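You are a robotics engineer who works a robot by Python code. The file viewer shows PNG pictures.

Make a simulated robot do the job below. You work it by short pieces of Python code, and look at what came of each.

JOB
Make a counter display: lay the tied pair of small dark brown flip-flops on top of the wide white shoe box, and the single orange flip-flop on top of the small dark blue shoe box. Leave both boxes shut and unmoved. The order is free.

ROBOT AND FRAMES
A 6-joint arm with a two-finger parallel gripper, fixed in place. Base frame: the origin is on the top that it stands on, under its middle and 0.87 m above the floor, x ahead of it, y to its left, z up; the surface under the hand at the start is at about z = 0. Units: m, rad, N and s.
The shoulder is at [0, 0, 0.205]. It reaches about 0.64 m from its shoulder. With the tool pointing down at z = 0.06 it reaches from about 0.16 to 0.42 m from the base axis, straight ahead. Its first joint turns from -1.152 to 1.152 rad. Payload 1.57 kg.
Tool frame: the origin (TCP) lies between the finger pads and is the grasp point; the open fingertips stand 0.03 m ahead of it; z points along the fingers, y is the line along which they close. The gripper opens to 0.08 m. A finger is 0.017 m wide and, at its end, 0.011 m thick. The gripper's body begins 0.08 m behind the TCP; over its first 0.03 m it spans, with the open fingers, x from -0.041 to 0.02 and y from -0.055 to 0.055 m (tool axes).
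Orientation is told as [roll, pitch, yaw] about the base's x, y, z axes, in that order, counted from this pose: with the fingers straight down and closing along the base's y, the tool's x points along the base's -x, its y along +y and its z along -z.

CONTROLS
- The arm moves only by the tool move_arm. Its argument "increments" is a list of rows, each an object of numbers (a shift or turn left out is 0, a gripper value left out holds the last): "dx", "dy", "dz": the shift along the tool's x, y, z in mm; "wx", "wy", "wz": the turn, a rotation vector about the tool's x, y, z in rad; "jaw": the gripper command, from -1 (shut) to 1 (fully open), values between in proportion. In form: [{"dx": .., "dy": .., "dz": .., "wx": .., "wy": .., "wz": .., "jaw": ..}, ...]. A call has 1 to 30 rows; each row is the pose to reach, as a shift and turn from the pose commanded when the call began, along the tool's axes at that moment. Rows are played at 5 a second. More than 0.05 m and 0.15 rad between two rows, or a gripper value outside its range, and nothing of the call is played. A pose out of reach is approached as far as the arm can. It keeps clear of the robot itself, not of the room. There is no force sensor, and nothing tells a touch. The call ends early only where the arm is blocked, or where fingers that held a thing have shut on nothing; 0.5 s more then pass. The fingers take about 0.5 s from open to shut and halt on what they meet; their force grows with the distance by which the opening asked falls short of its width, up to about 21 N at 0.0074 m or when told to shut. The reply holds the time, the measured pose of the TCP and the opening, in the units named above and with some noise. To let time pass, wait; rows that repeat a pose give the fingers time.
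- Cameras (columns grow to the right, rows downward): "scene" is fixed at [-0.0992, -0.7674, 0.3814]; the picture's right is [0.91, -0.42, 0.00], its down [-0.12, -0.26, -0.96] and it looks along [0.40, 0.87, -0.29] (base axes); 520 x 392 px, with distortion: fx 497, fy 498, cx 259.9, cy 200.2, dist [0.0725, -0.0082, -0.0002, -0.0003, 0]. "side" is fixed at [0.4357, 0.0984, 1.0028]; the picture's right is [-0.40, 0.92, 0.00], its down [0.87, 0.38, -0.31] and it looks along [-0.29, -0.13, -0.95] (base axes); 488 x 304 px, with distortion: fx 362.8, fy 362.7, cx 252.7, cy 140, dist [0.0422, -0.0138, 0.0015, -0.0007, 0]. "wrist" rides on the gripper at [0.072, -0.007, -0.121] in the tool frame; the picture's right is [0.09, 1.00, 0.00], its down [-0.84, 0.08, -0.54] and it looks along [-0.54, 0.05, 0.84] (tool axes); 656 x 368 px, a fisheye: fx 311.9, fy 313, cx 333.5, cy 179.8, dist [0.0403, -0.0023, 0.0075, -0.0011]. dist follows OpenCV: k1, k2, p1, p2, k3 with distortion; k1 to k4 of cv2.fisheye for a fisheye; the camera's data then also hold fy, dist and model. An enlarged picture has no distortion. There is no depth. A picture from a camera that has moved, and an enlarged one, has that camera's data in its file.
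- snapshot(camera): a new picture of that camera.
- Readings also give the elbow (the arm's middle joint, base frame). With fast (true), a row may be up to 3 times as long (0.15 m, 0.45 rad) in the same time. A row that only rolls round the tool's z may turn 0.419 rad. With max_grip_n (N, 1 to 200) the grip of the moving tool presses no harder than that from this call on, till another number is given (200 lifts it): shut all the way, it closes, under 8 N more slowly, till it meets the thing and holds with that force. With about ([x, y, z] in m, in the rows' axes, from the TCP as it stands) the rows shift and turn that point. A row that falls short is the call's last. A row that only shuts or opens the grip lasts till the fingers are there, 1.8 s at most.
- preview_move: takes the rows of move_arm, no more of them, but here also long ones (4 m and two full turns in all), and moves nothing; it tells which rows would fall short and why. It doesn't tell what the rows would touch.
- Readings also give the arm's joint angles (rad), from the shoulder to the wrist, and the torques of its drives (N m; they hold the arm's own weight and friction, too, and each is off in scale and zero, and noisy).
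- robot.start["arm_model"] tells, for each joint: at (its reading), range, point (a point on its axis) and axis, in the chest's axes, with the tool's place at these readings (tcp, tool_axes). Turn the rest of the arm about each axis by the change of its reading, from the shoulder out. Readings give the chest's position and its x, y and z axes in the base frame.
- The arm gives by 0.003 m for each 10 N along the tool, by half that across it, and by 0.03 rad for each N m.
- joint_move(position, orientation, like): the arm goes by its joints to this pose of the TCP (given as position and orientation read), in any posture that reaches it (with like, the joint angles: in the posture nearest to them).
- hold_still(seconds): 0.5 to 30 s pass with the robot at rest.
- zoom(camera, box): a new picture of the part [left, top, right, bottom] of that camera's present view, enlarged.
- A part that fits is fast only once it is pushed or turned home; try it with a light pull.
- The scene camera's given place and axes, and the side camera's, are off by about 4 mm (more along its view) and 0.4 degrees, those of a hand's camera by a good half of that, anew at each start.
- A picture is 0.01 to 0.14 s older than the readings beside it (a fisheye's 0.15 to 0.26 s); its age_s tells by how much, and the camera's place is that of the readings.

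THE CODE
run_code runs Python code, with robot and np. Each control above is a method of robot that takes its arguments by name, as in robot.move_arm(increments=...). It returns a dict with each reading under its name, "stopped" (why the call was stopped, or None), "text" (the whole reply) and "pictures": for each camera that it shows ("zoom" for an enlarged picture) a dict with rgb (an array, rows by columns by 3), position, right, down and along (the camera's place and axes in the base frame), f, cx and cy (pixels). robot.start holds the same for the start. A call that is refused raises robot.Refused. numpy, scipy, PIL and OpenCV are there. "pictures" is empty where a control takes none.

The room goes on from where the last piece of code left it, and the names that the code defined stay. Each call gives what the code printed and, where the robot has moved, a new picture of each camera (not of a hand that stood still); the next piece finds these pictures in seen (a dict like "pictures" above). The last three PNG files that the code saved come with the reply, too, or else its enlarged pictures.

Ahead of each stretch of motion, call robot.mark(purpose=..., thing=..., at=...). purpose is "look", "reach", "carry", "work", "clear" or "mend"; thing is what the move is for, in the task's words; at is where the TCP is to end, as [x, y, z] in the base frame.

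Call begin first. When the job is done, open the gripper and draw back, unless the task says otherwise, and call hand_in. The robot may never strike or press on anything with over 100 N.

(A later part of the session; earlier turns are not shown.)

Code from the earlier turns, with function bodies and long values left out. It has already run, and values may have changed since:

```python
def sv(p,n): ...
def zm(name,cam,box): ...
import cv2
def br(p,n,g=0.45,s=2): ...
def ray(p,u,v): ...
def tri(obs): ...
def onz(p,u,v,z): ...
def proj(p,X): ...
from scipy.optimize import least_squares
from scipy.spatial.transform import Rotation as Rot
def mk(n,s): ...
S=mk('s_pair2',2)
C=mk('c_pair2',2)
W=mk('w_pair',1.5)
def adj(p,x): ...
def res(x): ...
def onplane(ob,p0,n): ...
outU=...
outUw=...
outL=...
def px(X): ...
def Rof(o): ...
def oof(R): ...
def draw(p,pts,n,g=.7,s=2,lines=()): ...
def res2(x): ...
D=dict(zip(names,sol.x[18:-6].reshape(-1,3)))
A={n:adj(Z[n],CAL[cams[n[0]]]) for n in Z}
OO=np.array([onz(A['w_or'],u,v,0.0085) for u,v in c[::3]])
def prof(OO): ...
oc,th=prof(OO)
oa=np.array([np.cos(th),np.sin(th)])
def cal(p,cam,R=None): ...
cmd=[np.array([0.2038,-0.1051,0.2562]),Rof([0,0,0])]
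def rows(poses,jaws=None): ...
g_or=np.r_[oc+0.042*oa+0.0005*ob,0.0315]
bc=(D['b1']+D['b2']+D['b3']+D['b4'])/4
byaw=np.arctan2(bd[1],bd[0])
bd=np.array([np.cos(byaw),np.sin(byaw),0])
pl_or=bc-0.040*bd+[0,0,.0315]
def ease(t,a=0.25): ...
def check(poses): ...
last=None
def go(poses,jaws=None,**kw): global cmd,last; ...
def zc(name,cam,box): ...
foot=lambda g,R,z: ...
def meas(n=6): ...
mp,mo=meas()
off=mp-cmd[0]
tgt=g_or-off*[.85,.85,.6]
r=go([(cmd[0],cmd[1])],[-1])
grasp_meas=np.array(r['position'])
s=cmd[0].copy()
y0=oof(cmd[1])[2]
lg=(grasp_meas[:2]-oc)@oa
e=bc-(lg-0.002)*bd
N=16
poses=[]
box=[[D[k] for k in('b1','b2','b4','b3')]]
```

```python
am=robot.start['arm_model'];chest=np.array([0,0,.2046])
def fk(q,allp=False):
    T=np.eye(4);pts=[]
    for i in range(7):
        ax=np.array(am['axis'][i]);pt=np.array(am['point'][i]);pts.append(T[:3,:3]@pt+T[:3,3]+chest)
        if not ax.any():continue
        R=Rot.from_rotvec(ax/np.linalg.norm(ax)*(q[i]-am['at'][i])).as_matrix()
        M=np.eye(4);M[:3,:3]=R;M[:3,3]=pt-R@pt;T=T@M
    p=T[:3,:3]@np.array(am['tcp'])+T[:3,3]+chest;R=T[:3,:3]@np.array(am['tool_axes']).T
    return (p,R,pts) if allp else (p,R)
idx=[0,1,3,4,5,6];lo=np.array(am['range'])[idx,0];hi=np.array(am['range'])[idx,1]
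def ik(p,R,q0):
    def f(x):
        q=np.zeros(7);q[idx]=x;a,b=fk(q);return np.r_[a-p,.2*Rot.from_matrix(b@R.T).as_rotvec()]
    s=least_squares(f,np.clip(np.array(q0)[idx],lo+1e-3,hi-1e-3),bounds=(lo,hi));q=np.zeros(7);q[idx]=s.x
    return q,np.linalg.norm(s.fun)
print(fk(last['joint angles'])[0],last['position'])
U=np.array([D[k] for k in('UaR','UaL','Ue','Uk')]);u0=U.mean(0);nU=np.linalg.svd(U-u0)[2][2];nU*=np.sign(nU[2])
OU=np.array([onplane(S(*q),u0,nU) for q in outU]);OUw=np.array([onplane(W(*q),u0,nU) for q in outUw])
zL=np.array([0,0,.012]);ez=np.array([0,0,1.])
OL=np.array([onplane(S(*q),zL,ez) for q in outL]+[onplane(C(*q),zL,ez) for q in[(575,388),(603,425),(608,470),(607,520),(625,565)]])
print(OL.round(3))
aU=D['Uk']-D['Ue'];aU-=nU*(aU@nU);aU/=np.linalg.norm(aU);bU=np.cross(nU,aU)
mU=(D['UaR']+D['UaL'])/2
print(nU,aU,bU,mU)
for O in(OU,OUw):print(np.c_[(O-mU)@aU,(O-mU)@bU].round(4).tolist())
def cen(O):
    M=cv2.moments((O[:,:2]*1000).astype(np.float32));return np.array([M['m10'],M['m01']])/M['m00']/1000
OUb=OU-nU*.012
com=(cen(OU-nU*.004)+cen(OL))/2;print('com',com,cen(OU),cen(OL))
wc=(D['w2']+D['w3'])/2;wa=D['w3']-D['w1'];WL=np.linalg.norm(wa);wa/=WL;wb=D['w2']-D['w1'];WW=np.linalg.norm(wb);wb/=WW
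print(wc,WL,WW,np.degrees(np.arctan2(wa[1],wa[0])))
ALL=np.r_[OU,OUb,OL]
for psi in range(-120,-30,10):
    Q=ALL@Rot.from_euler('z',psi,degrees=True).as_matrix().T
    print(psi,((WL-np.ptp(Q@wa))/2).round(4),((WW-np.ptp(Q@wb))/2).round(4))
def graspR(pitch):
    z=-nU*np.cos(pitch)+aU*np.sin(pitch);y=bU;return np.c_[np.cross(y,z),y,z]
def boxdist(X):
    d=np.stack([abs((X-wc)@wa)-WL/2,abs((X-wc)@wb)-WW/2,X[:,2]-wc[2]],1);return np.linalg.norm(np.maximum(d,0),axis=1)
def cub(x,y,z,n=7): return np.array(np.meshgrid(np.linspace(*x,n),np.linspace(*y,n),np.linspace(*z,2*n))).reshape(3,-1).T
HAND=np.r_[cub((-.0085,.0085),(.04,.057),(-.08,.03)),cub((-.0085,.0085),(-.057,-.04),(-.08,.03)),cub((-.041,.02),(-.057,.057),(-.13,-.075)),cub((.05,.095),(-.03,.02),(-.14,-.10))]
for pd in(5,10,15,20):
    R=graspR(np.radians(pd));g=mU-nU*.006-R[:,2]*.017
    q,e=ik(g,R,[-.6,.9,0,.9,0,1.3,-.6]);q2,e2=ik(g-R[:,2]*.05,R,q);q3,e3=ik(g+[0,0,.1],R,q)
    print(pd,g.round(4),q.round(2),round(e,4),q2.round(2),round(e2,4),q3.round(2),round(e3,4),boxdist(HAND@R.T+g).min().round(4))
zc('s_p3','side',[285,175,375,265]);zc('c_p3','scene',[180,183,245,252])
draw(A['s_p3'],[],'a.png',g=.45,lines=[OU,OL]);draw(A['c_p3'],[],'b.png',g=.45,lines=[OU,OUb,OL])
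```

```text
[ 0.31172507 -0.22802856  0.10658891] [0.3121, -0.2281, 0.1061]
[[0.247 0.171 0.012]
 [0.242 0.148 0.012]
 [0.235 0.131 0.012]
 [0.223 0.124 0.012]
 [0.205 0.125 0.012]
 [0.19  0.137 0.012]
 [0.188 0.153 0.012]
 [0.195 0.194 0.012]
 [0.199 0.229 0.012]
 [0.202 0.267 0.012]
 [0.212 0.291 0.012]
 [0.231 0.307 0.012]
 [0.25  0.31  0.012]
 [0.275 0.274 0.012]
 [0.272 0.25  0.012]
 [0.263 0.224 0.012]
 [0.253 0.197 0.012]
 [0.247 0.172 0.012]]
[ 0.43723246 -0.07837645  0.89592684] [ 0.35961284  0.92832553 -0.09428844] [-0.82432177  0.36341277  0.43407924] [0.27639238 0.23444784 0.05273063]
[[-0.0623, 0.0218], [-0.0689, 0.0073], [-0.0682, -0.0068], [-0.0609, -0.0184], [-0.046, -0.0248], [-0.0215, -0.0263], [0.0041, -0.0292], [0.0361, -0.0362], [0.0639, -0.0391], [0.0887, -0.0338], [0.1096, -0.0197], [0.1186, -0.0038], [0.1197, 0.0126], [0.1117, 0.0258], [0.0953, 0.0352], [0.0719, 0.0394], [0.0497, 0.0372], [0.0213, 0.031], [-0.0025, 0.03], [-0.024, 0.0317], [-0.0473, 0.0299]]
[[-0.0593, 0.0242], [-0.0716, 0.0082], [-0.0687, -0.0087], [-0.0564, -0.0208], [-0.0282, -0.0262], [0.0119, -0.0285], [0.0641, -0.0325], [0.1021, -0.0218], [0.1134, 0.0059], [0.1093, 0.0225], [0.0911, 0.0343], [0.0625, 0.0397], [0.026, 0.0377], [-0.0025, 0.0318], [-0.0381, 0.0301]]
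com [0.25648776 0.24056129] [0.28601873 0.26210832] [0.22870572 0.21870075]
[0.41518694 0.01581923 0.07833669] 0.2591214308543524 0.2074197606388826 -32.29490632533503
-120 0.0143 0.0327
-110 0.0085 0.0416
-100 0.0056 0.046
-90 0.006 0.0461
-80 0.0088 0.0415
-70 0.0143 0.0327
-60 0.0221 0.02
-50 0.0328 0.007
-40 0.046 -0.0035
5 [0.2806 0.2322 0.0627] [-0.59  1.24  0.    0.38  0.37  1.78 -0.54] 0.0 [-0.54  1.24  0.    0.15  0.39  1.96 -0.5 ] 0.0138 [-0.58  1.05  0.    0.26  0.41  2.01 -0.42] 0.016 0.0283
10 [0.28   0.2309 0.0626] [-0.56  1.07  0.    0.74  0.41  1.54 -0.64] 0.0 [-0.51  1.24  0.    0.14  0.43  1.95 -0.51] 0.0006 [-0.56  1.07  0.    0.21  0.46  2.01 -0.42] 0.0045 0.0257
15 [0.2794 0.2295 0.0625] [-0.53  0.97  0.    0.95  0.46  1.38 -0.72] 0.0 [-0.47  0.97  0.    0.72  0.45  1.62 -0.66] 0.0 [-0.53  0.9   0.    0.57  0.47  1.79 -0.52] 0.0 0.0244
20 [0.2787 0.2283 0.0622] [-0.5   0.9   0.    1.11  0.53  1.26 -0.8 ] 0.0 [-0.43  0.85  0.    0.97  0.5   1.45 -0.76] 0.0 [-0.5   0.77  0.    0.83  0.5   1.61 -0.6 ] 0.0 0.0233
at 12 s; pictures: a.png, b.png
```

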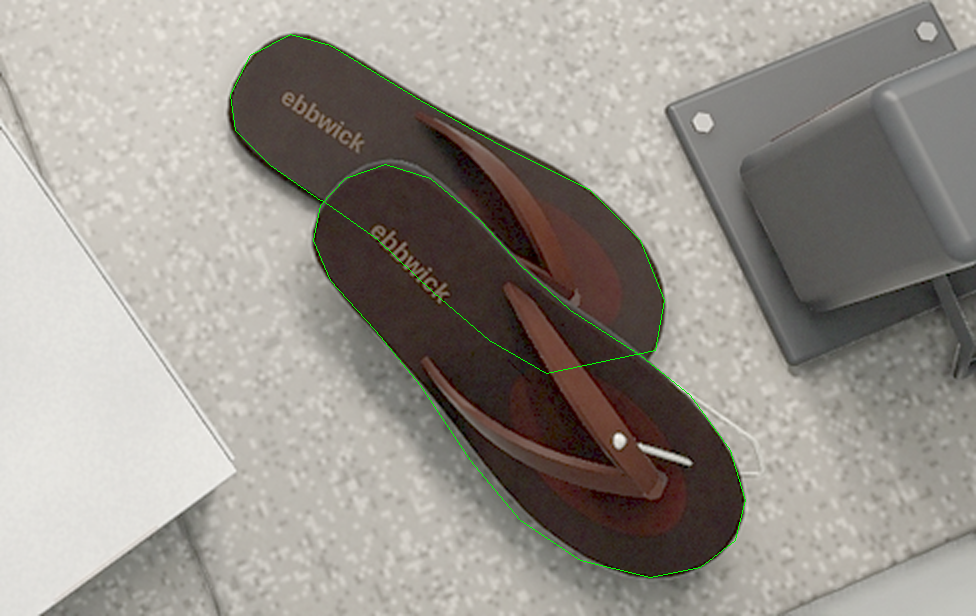

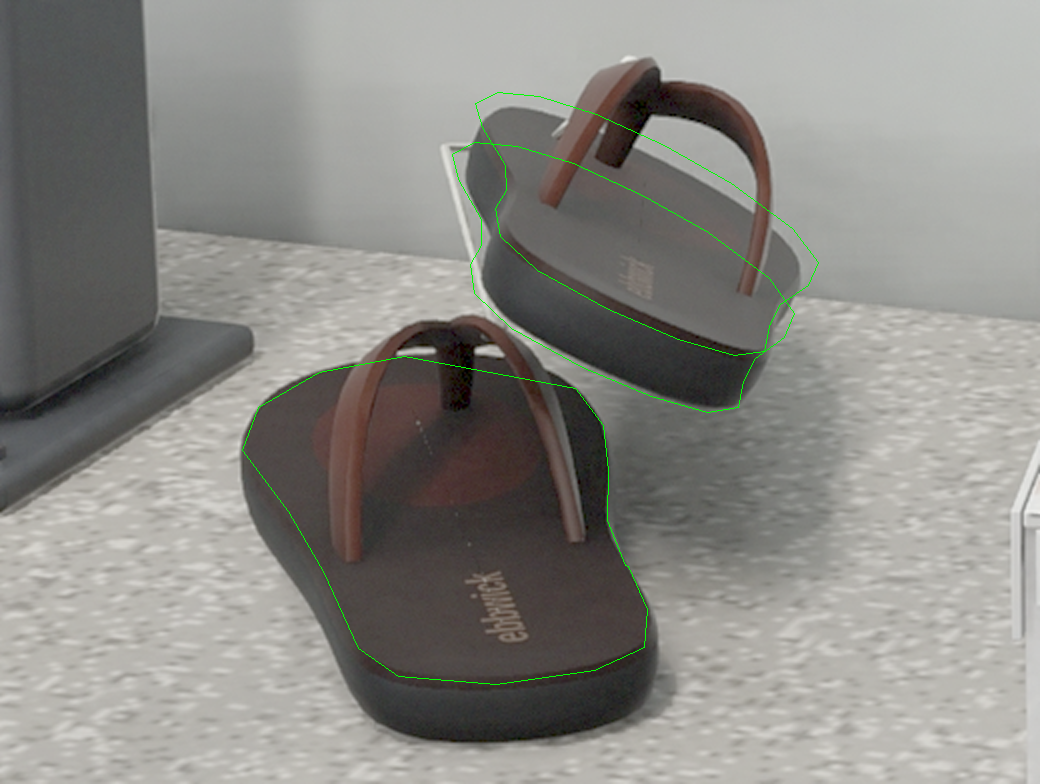

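```python
from scipy.interpolate import CubicSpline
from scipy.spatial.transform import Slerp
Rg=graspR(np.radians(15));gp=mU-aU*.003+bU*.001-nU*.006-Rg[:,2]*.017
prep=gp-Rg[:,2]*.045
def bez(Pts,n=400):
    from scipy.special import comb
    Pts=np.array(Pts);k=len(Pts)-1;t=np.linspace(0,1,n)[:,None]
    B=sum(comb(k,i)*t**i*(1-t)**(k-i)*Pts[i] for i in range(k+1))
    s=np.r_[0,np.cumsum(np.linalg.norm(np.diff(B,axis=0),axis=1))];s/=s[-1]
    return lambda f:np.array([np.interp(f,s,B[:,j]) for j in range(3)])
def slerp(Ra,Rb,f): return Slerp([0,1],Rot.from_matrix([Ra,Rb]))(float(np.clip(f,0,1))).as_matrix()
s=cmd[0].copy();Rs=cmd[1].copy()
up=[(s+np.array([0,0,z])-bd*b,Rs) for z,b in((.008,0),(.024,.001),(.044,.009),(.058,.022))]
u=up[-1][0]
B=bez([u,u+[-.02,.06,.025],[.29,.05,.18],prep-Rg[:,2]*.085,prep])
N=20
tr=[(B(float(ease(i/N,.22))),slerp(Rs,Rg,ease(i/(N-2),.18))) for i in range(1,N+1)]
q=last['joint angles']
for p,R in up+tr:
    q,e=ik(p,R,q);print(p.round(3),q.round(2),round(e,4),boxdist(HAND@R.T+p).min().round(3))
print(robot.preview_move(increments=rows(up+tr+[(gp,Rg)]))['text'])
```

```text
[ 0.312 -0.228  0.113] [0.53 0.88 0.   0.83 0.   1.43 0.26] 0.0 0.1
[ 0.311 -0.228  0.129] [0.53 0.88 0.   0.76 0.   1.51 0.26] 0.0 0.102
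[ 0.306 -0.222  0.149] [0.52 0.82 0.   0.76 0.   1.56 0.27] 0.0 0.106
[ 0.297 -0.213  0.163] [0.51 0.73 0.   0.86 0.   1.55 0.28] 0.0 0.11
[ 0.296 -0.21   0.164] [0.51 0.72 0.   0.88 0.01 1.55 0.26] 0.0 0.109
[ 0.293 -0.201  0.167] [0.5  0.68 0.   0.92 0.02 1.54 0.21] 0.0 0.105
[ 0.291 -0.185  0.17 ] [0.48 0.64 0.   0.99 0.05 1.54 0.13] 0.0 0.098
[ 0.289 -0.162  0.174] [0.44 0.58 0.   1.06 0.08 1.53 0.04] 0.0 0.088
[ 0.288 -0.134  0.176] [ 0.38  0.53  0.    1.14  0.11  1.53 -0.03] 0.0 0.08
[ 0.288 -0.105  0.178] [ 0.32  0.49  0.    1.2   0.15  1.53 -0.1 ] 0.0 0.078
[ 0.289 -0.075  0.179] [ 0.25  0.46  0.    1.23  0.18  1.53 -0.16] 0.0 0.078
[ 0.29  -0.046  0.179] [ 0.18  0.46  0.    1.25  0.21  1.54 -0.22] 0.0 0.073
[ 0.292 -0.017  0.178] [ 0.1   0.46  0.    1.25  0.24  1.55 -0.27] 0.0 0.06
[0.294 0.011 0.177] [ 0.03  0.48  0.    1.23  0.27  1.56 -0.33] 0.0 0.053
[0.296 0.04  0.175] [-0.05  0.51  0.    1.19  0.3   1.57 -0.38] 0.0 0.05
[0.298 0.069 0.172] [-0.12  0.56  0.    1.13  0.33  1.6  -0.43] 0.0 0.045
[0.3   0.098 0.168] [-0.2   0.62  0.    1.05  0.36  1.62 -0.48] 0.0 0.04
[0.302 0.126 0.162] [-0.26  0.7   0.    0.95  0.39  1.66 -0.54] 0.0 0.033
[0.303 0.154 0.154] [-0.33  0.79  0.    0.82  0.41  1.69 -0.59] 0.0 0.024
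[0.302 0.18  0.141] [-0.39  0.88  0.    0.72  0.43  1.71 -0.62] 0.0 0.018
[0.3   0.198 0.127] [-0.43  0.93  0.    0.68  0.44  1.69 -0.65] 0.0 0.023
[0.296 0.208 0.115] [-0.46  0.95  0.    0.72  0.44  1.64 -0.67] 0.0 0.025
[0.293 0.212 0.106] [-0.47  0.94  0.    0.77  0.45  1.59 -0.68] 0.0 0.025
[0.292 0.213 0.103] [-0.47  0.94  0.    0.79  0.45  1.57 -0.68] 0.0 0.025
every row is in reach
at 12 s; pictures: scene, wrist, side
```

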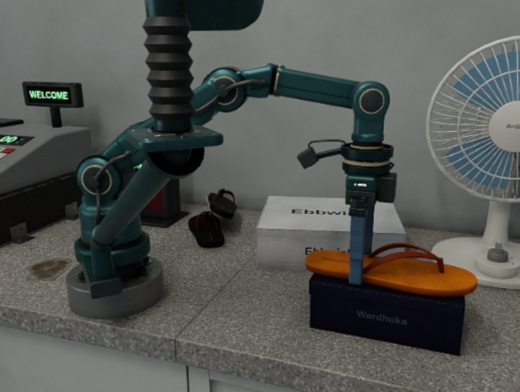

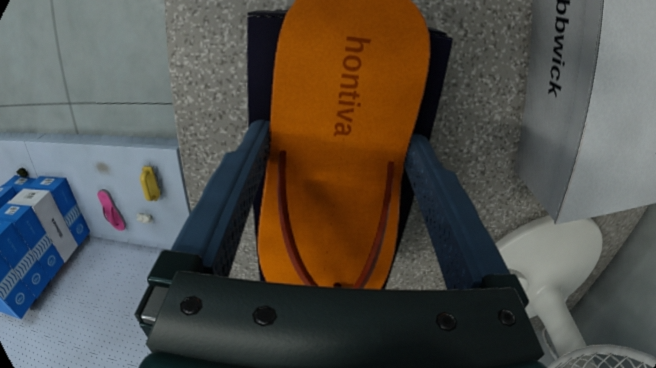

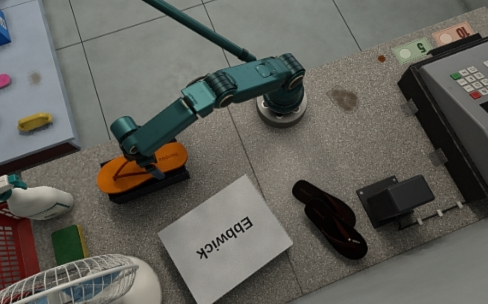

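```python
B=bez([u,u+[-.02,.06,.025],[.275,.08,.195],prep-Rg[:,2]*.085+[-.008,.01,0],prep])
tr=[(B(float(ease(i/N,.22))),slerp(Rs,Rg,ease(i/(N-2),.18))) for i in range(1,N+1)]
print(min(boxdist(HAND@R.T+p).min() for p,R in tr))
pv=robot.preview_move(increments=rows(up+tr))['text'];print(pv)
assert 'every row' in pv
robot.mark(purpose='clear',thing='the single orange flip-flop',at=[float(t) for t in u])
go([(cmd[0],cmd[1])],[1])
go(up)
robot.mark(purpose='reach',thing='the tied pair of small dark brown flip-flops',at=[float(t) for t in gp])
go(tr)
zc('w_p4','wrist',[200,20,480,280]);zc('c_p4','scene',[175,150,285,255])
ft=[[gp+Rg@np.array([x,y,.03]) for x,y in((-.0085,s_*.04),(.0085,s_*.04),(.0085,s_*.051),(-.0085,s_*.051))] for s_ in(-1,1)]
draw(A['w_p4'],[D['UaR'],D['UaL'],D['Ue'],D['Uk'],D['bead']],'a.png',g=.45,s=1.5,lines=ft);draw(A['c_p4'],[],'b.png',g=.45,lines=ft)
```

```text
0.024749343229463587
every row is in reach
steps [0 0]
time: 12.3
position: [0.3111, -0.2275, 0.1059]
orientation: [-0.002, -0.006, -0.787]
width: 0.08
joint angles: [0.525, 0.869, 0.0, 0.892, -0.003, 1.377, 0.264]
joint torques: [0.08, -7.33, -0.16, -2.58, -0.41, -0.04, -0.02]
elbow: [0.1606, -0.0931, 0.3375]
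joints allow a turn about the tool's z of: [2.618, -3.142]
chest position: [-0.0007, 0.0, 0.2046]
chest axes: [[1.0, 0.0, 0.0], [0.0, 1.0, 0.0], [0.0, 0.0, 1.0]]
cmd [ 0.3121 -0.2283  0.105 ] [ 0.     0.    -0.786] stopped None
steps [0.0215 0.    ]
time: 13.6
position: [0.2946, -0.2123, 0.1646]
orientation: [-0.002, -0.006, -0.787]
width: 0.08
joint angles: [0.511, 0.714, 0.0, 0.897, -0.003, 1.527, 0.279]
joint torques: [-0.28, -5.89, -0.04, -3.08, -0.39, 0.13, 0.02]
elbow: [0.146, -0.081, 0.3622]
joints allow a turn about the tool's z of: [2.618, -3.142]
chest position: [-0.0007, 0.0, 0.2046]
chest axes: [[1.0, 0.0, 0.0], [0.0, 1.0, 0.0], [0.0, 0.0, 1.0]]
cmd [ 0.2965 -0.2127  0.163 ] [ 0.     0.    -0.786] stopped None
steps [0.0294 0.1318]
time: 17.9
position: [0.2937, 0.2115, 0.1026]
orientation: [0.452, -0.138, 1.085]
width: 0.08
joint angles: [-0.476, 0.951, 0.0, 0.78, 0.443, 1.576, -0.675]
joint torques: [-0.45, -7.52, -0.06, -2.47, -0.01, 0.1, 0.03]
elbow: [0.1738, 0.0909, 0.3186]
joints allow a turn about the tool's z of: [3.665, -2.269]
chest position: [-0.0007, 0.0, 0.2046]
chest axes: [[1.0, 0.0, 0.0], [0.0, 1.0, 0.0], [0.0, 0.0, 1.0]]
cmd [0.2923 0.2129 0.1032] [ 0.454 -0.141  1.087] stopped None
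at 18 s; pictures: scene, wrist, side, a.png, b.png
```

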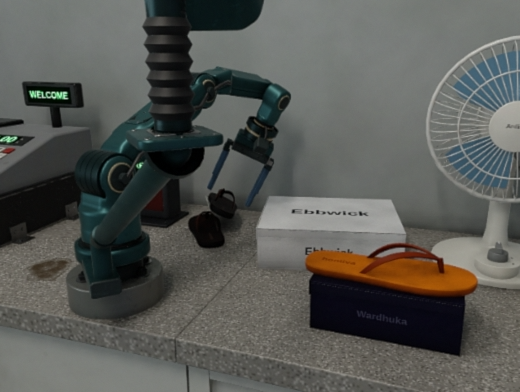

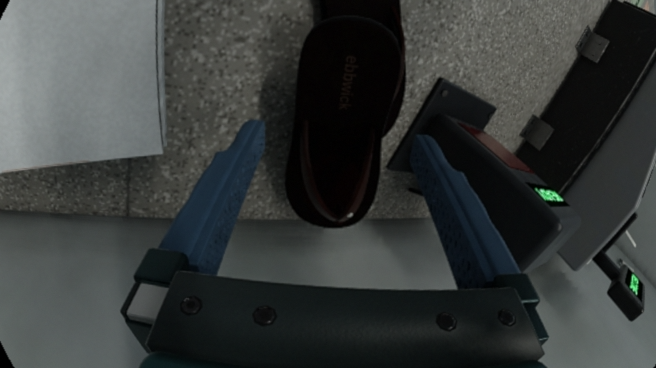

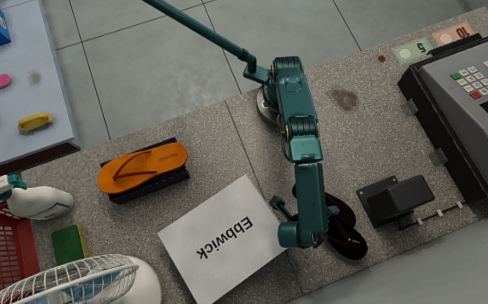

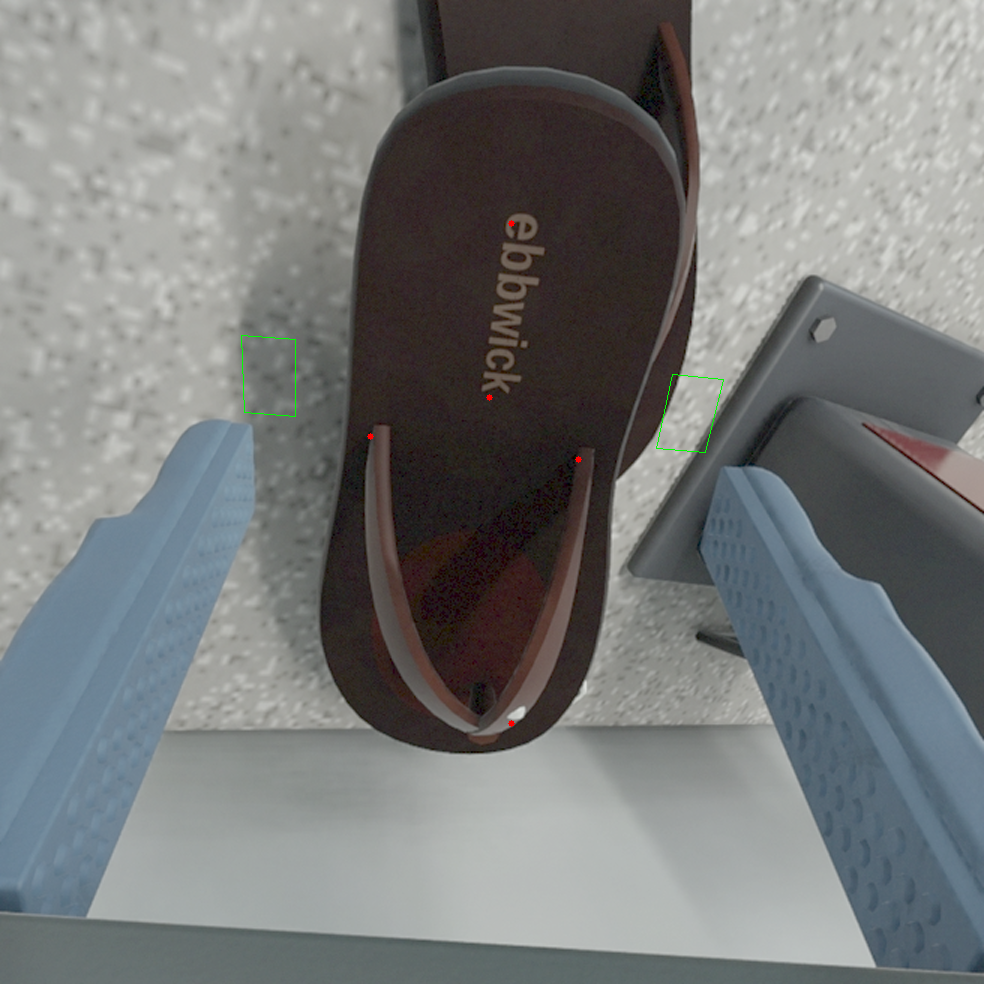

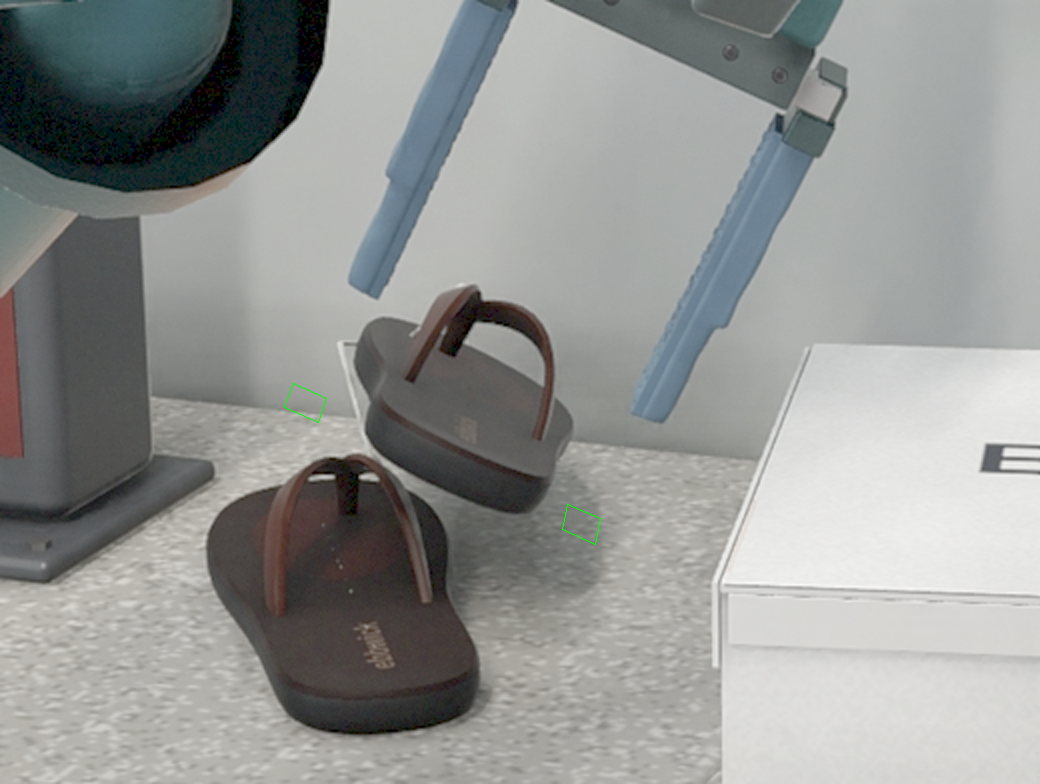

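```python
g2=gp+bU*.003-aU*.002+Rg[:,2]*.002
s=cmd[0].copy()
go([(s+(g2-s)*f,Rg) for f in(.15,.42,.7,.9,1)],[1,.95,.9,.85,.85])
zc('w_p5','wrist',[200,20,480,280]);zc('c_p5','scene',[175,150,285,255])
draw(A['w_p5'],[],'a.png',g=.45,s=1.5);draw(A['c_p5'],[],'b.png',g=.45)
```

```text
steps [0.0131 0.    ]
time: 19.2
position: [0.2742, 0.2245, 0.0615]
orientation: [0.452, -0.139, 1.082]
width: 0.0742
joint angles: [-0.527, 0.935, 0.0, 1.025, 0.464, 1.347, -0.731]
joint torques: [-0.31, -7.27, -0.08, -2.45, 0.07, 0.12, -0.04]
elbow: [0.1686, 0.0995, 0.3213]
joints allow a turn about the tool's z of: [3.665, -2.269]
chest position: [-0.0007, 0.0, 0.2046]
chest axes: [[1.0, 0.0, 0.0], [0.0, 1.0, 0.0], [0.0, 0.0, 1.0]]
cmd [0.2736 0.227  0.0629] [ 0.454 -0.141  1.087] stopped None
at 19 s; pictures: scene, wrist, side, a.png, b.png
```

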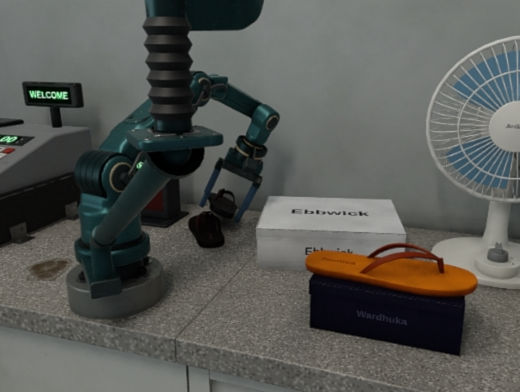

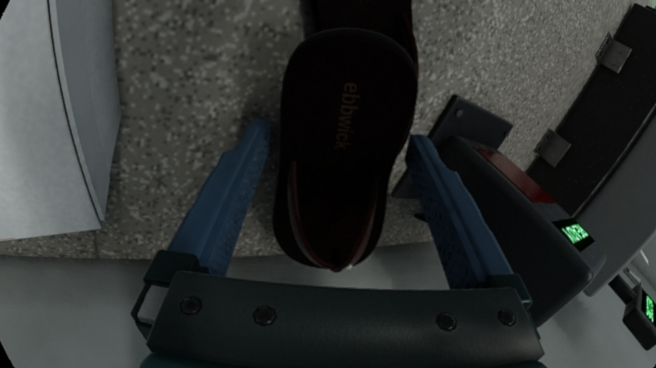

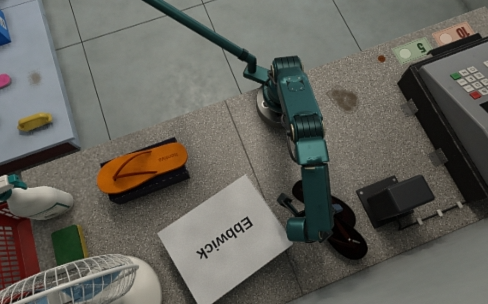

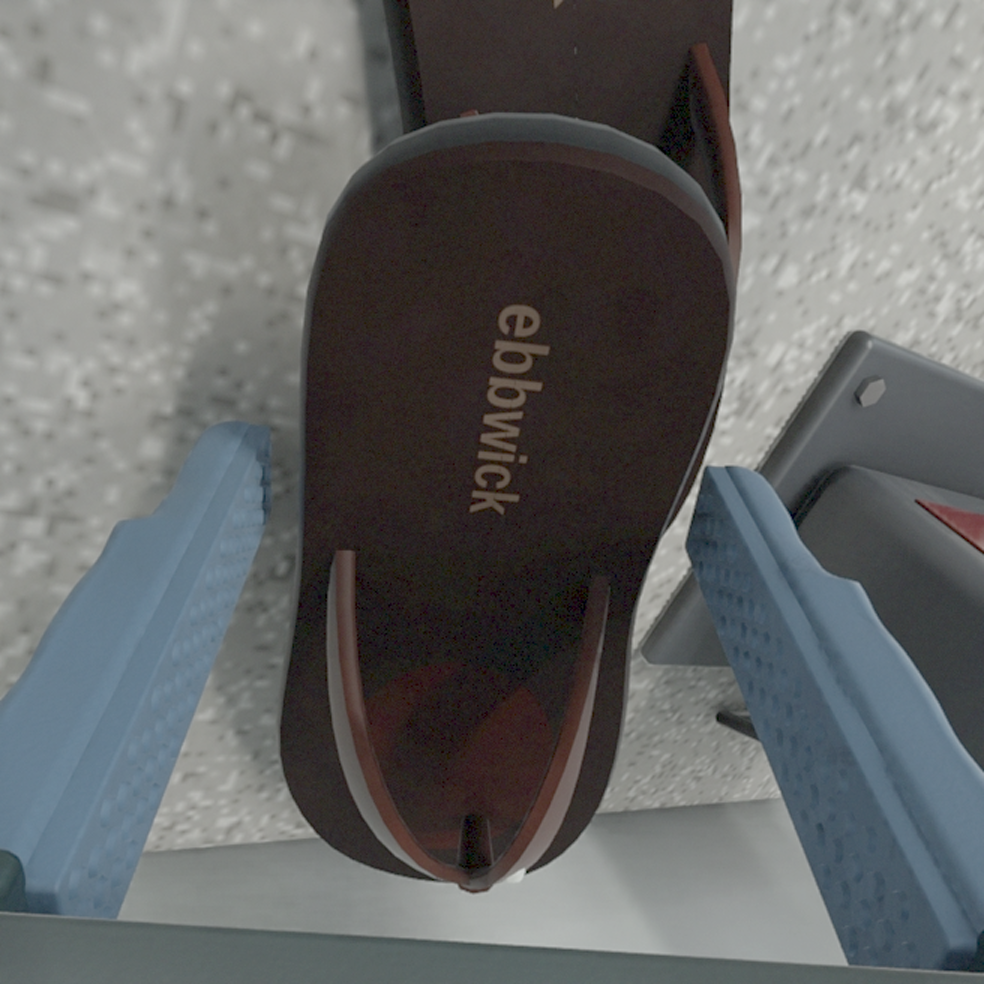

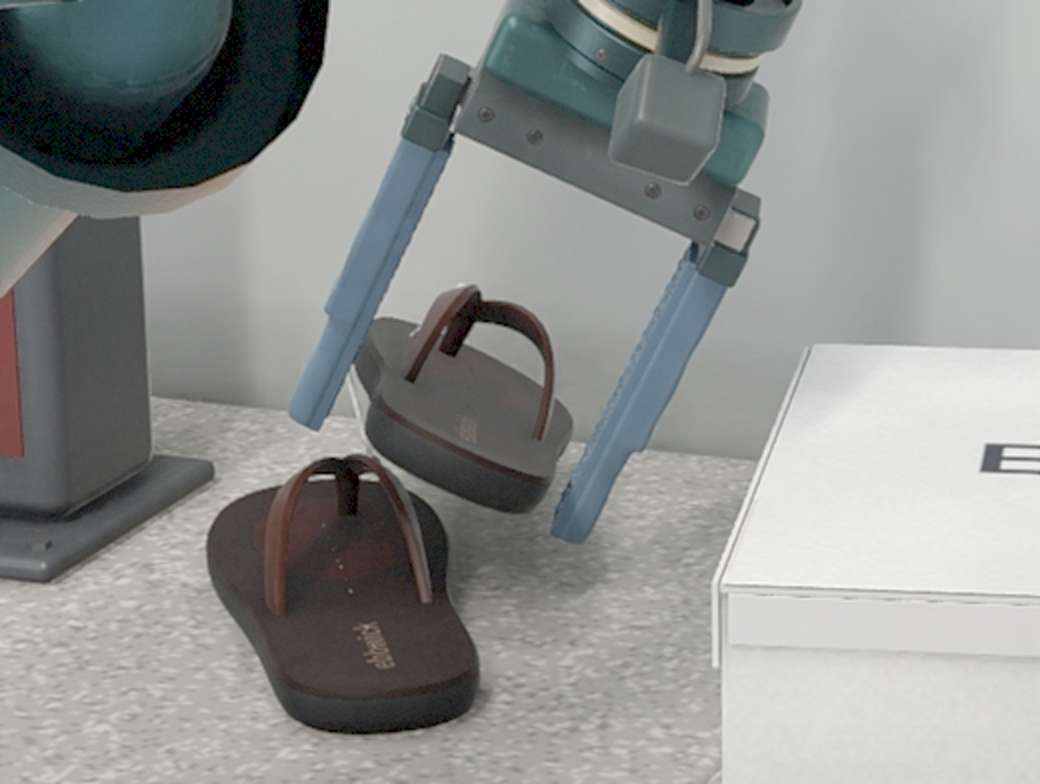

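```python
r=go([(cmd[0],Rg)],[-1])
gm=np.array(r['position']);Rgm=Rof(r['orientation'])
zc('c_p6','scene',[175,150,285,255]);draw(A['c_p6'],[],'c.png',g=.45,lines=[OL])
if 0.048<r['width']<0.066:
    robot.mark(purpose='carry',thing='the tied pair of small dark brown flip-flops',at=[0.415,0.0,float(gm[2]+wc[2])])
    s=cmd[0].copy();N=7
    go([(s+np.array([-.004,-.004,.1])*float(ease(i/N,.3)),Rg) for i in range(1,N+1)])
def held(O):
    return (O-gm)@Rgm@Rof(last['orientation']).T+np.array(last['position'])
zc('w_p7','wrist',[200,20,480,280]);zc('c_p7','scene',[165,115,295,245])
draw(A['w_p7'],[],'a.png',g=.45,s=1.5);draw(A['c_p7'],[],'b.png',g=.45,lines=[held(OL),held(OU)])
```

```text
steps [0 0]
time: 20.2
position: [0.2742, 0.2246, 0.0615]
orientation: [0.452, -0.139, 1.082]
width: 0.0585
joint angles: [-0.527, 0.935, 0.0, 1.026, 0.464, 1.346, -0.731]
joint torques: [0.06, -6.75, -0.06, -2.62, 0.02, 0.25, 0.0]
elbow: [0.1686, 0.0995, 0.3213]
joints allow a turn about the tool's z of: [3.665, -2.269]
chest position: [-0.0007, 0.0, 0.2046]
chest axes: [[1.0, 0.0, 0.0], [0.0, 1.0, 0.0], [0.0, 0.0, 1.0]]
cmd [0.2736 0.227  0.0629] [ 0.454 -0.141  1.087] stopped None
steps [0.0204 0.    ]
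time: 22.0
position: [0.2688, 0.2253, 0.1642]
orientation: [0.452, -0.139, 1.082]
width: 0.0585
joint angles: [-0.532, 0.799, 0.0, 0.757, 0.456, 1.709, -0.55]
joint torques: [0.45, -7.28, -0.09, -2.66, 0.13, 0.23, -0.02]
elbow: [0.1553, 0.092, 0.3473]
joints allow a turn about the tool's z of: [3.491, -2.443]
chest position: [-0.0007, 0.0, 0.2046]
chest axes: [[1.0, 0.0, 0.0], [0.0, 1.0, 0.0], [0.0, 0.0, 1.0]]
cmd [0.2696 0.223  0.1629] [ 0.454 -0.141  1.087] stopped None
at 22 s; pictures: scene, wrist, side, c.png, a.png, b.png
```

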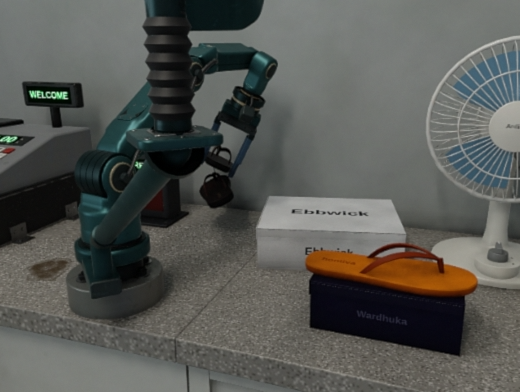

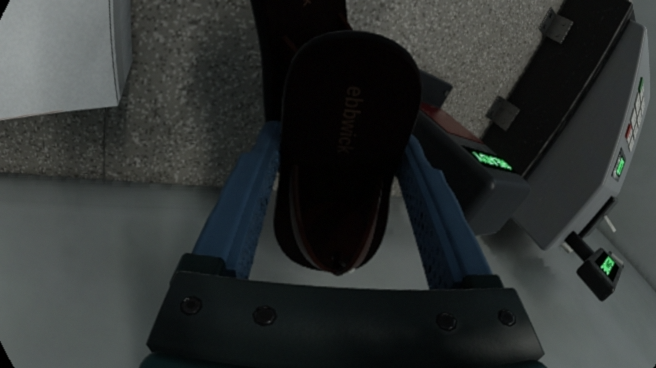

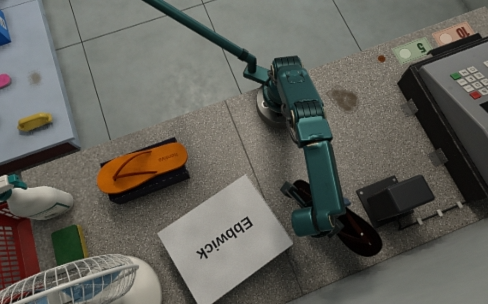

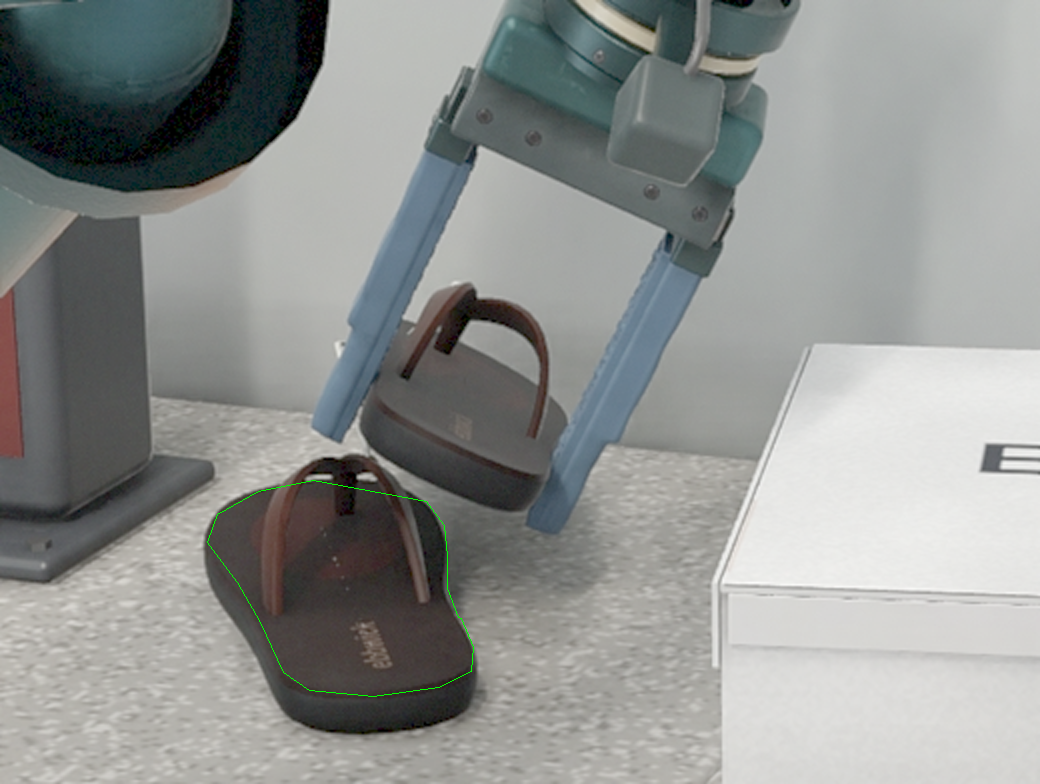

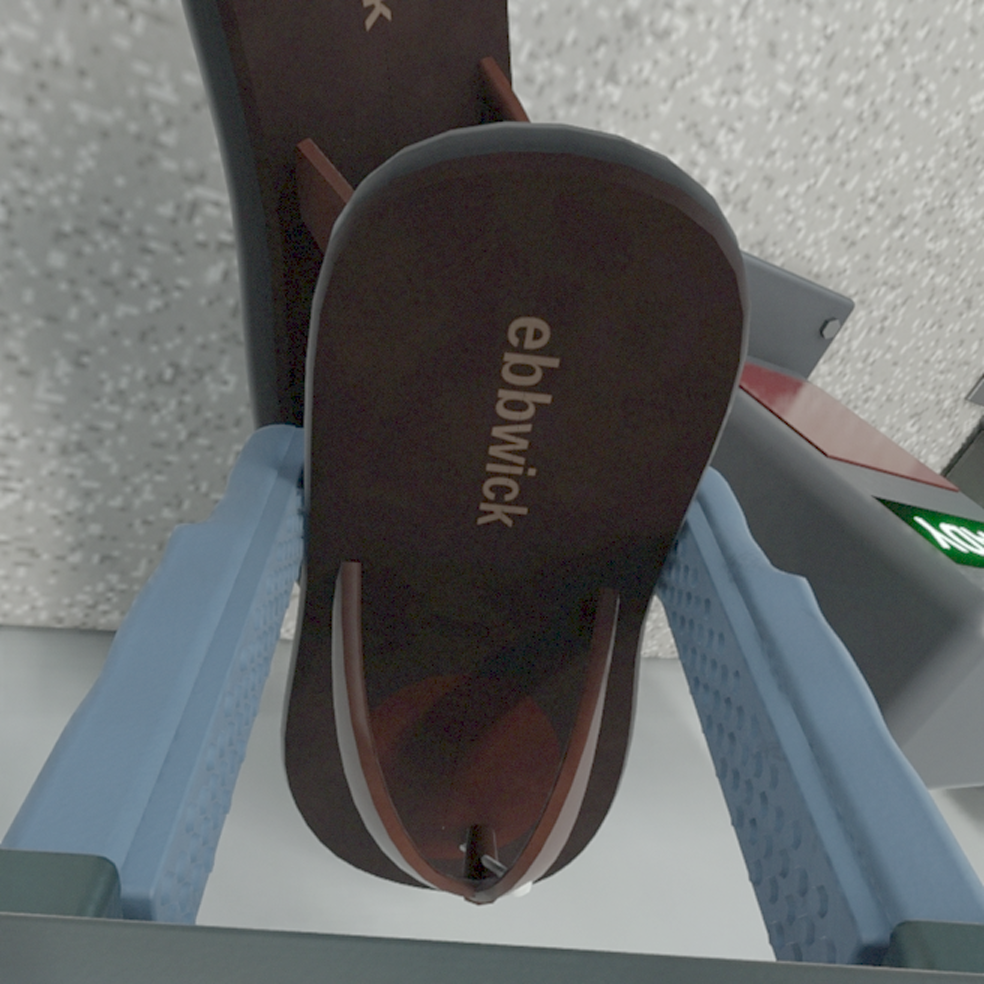

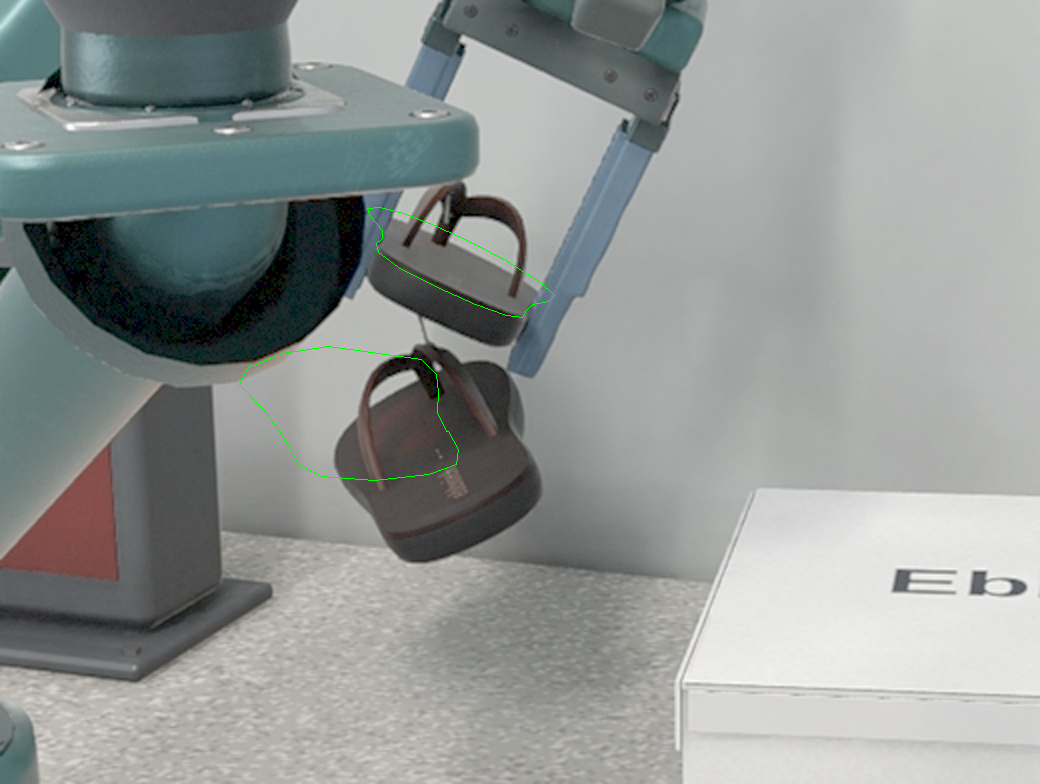

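```python
zc('w_p8','wrist',[230,0,390,130]);zc('c_p8','scene',[185,150,255,213]);zc('s_p8','side',[275,165,395,270])
draw(A['w_p8'],[],'a.png',g=.45,s=1.5);draw(A['c_p8'],[],'b.png',g=.45);draw(A['s_p8'],[],'c.png',g=.45)
```

```text
at 22 s; pictures: a.png, b.png, c.png
```

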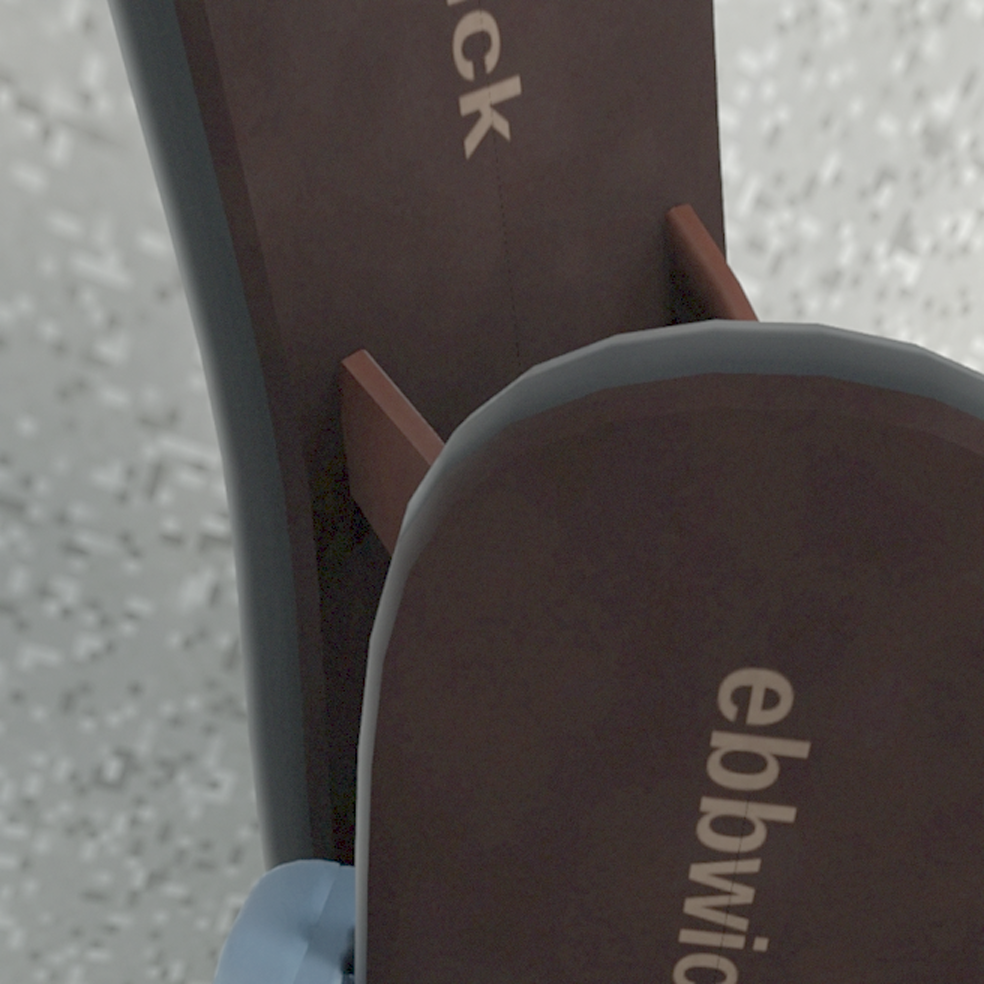

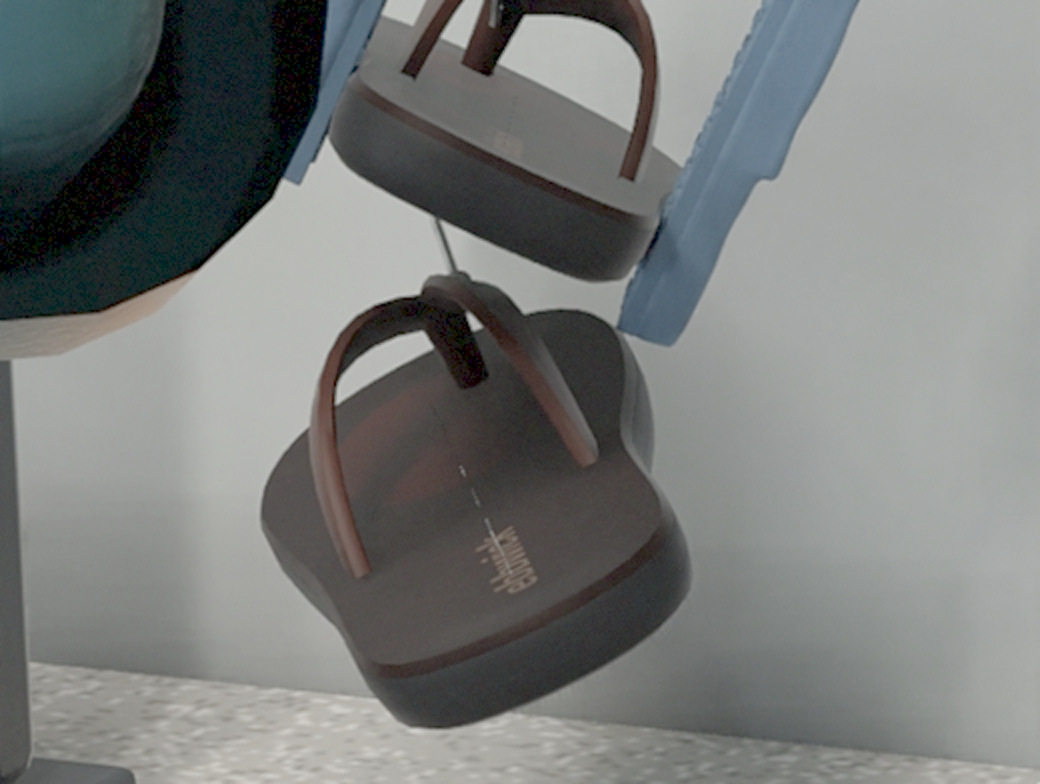

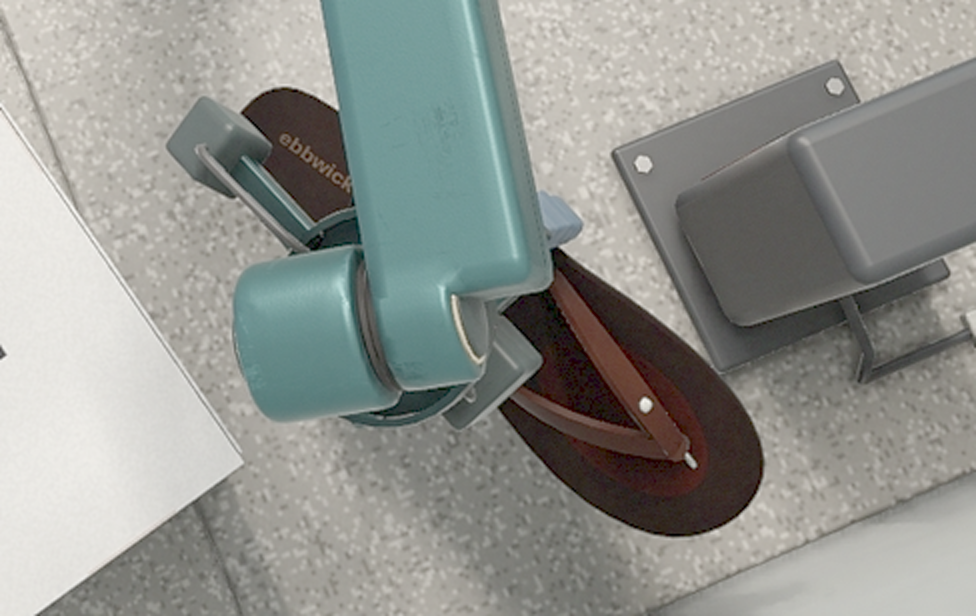

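```python
W8=mk('w_p8',1.5);C8=mk('c_p8',2);S8=mk('s_p8',2)
obs={'LaR':[W8(678,213),C8(360,575)],'LaL':[W8(352,360),C8(588,463)],'Le':[C8(518,588),S8(285,140)],'Lk':[W8(490,140),C8(498,535)]}
def fitL(obs,x0=None):
    c0=D['Lk']
    def f(x):
        R=Rot.from_rotvec(x[3:]).as_matrix();r=[]
        for k,os_ in obs.items():
            X=R@(D[k]-c0)+x[:3]
            for n,u,v in os_:
                o,d=ray(A[n],u,v);e=X-o;r+=list(e-d*(e@d))
        return np.array(r)*1000
    s=least_squares(f,np.r_[held(c0),0,0,0] if x0 is None else x0);print('rms',np.sqrt(np.mean(s.fun**2)))
    R=Rot.from_rotvec(s.x[3:]).as_matrix();return R,s.x[:3]-R@c0
RL,tL=fitL(obs)
rv=Rot.from_matrix(RL).as_rotvec();print(np.degrees(np.linalg.norm(rv)),rv/np.linalg.norm(rv))
OLb=OL-[0,0,.012]
L2=OL@RL.T+tL;L2b=OLb@RL.T+tL
print(L2b.round(3))
print('bead by lower',RL@D['bead']+tL,'bead by upper',held(D['bead']))
print('lower com',RL@np.r_[cen(OL),.009]+tL)
draw(A['c_p8'],[],'b.png',g=.45,lines=[L2,L2b])
```

```text
rms 0.49414322841672254
23.18584237655951 [-0.2404702  -0.96901677 -0.05639663]
[[0.269 0.163 0.101]
 [0.264 0.141 0.101]
 [0.256 0.123 0.1  ]
 [0.244 0.116 0.096]
 [0.228 0.118 0.089]
 [0.215 0.129 0.082]
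 [0.214 0.145 0.08 ]
 [0.221 0.186 0.079]
 [0.227 0.221 0.077]
 [0.231 0.259 0.075]
 [0.242 0.283 0.077]
 [0.259 0.299 0.082]
 [0.277 0.301 0.089]
 [0.299 0.266 0.102]
 [0.295 0.241 0.103]
 [0.286 0.216 0.102]
 [0.275 0.189 0.101]
 [0.269 0.164 0.101]]
bead by lower [0.29112976 0.2933493  0.17711729] bead by upper [0.29101288 0.29522116 0.17727956]
lower com [0.25041223 0.21163327 0.09775579]
at 22 s; pictures: b.png
```

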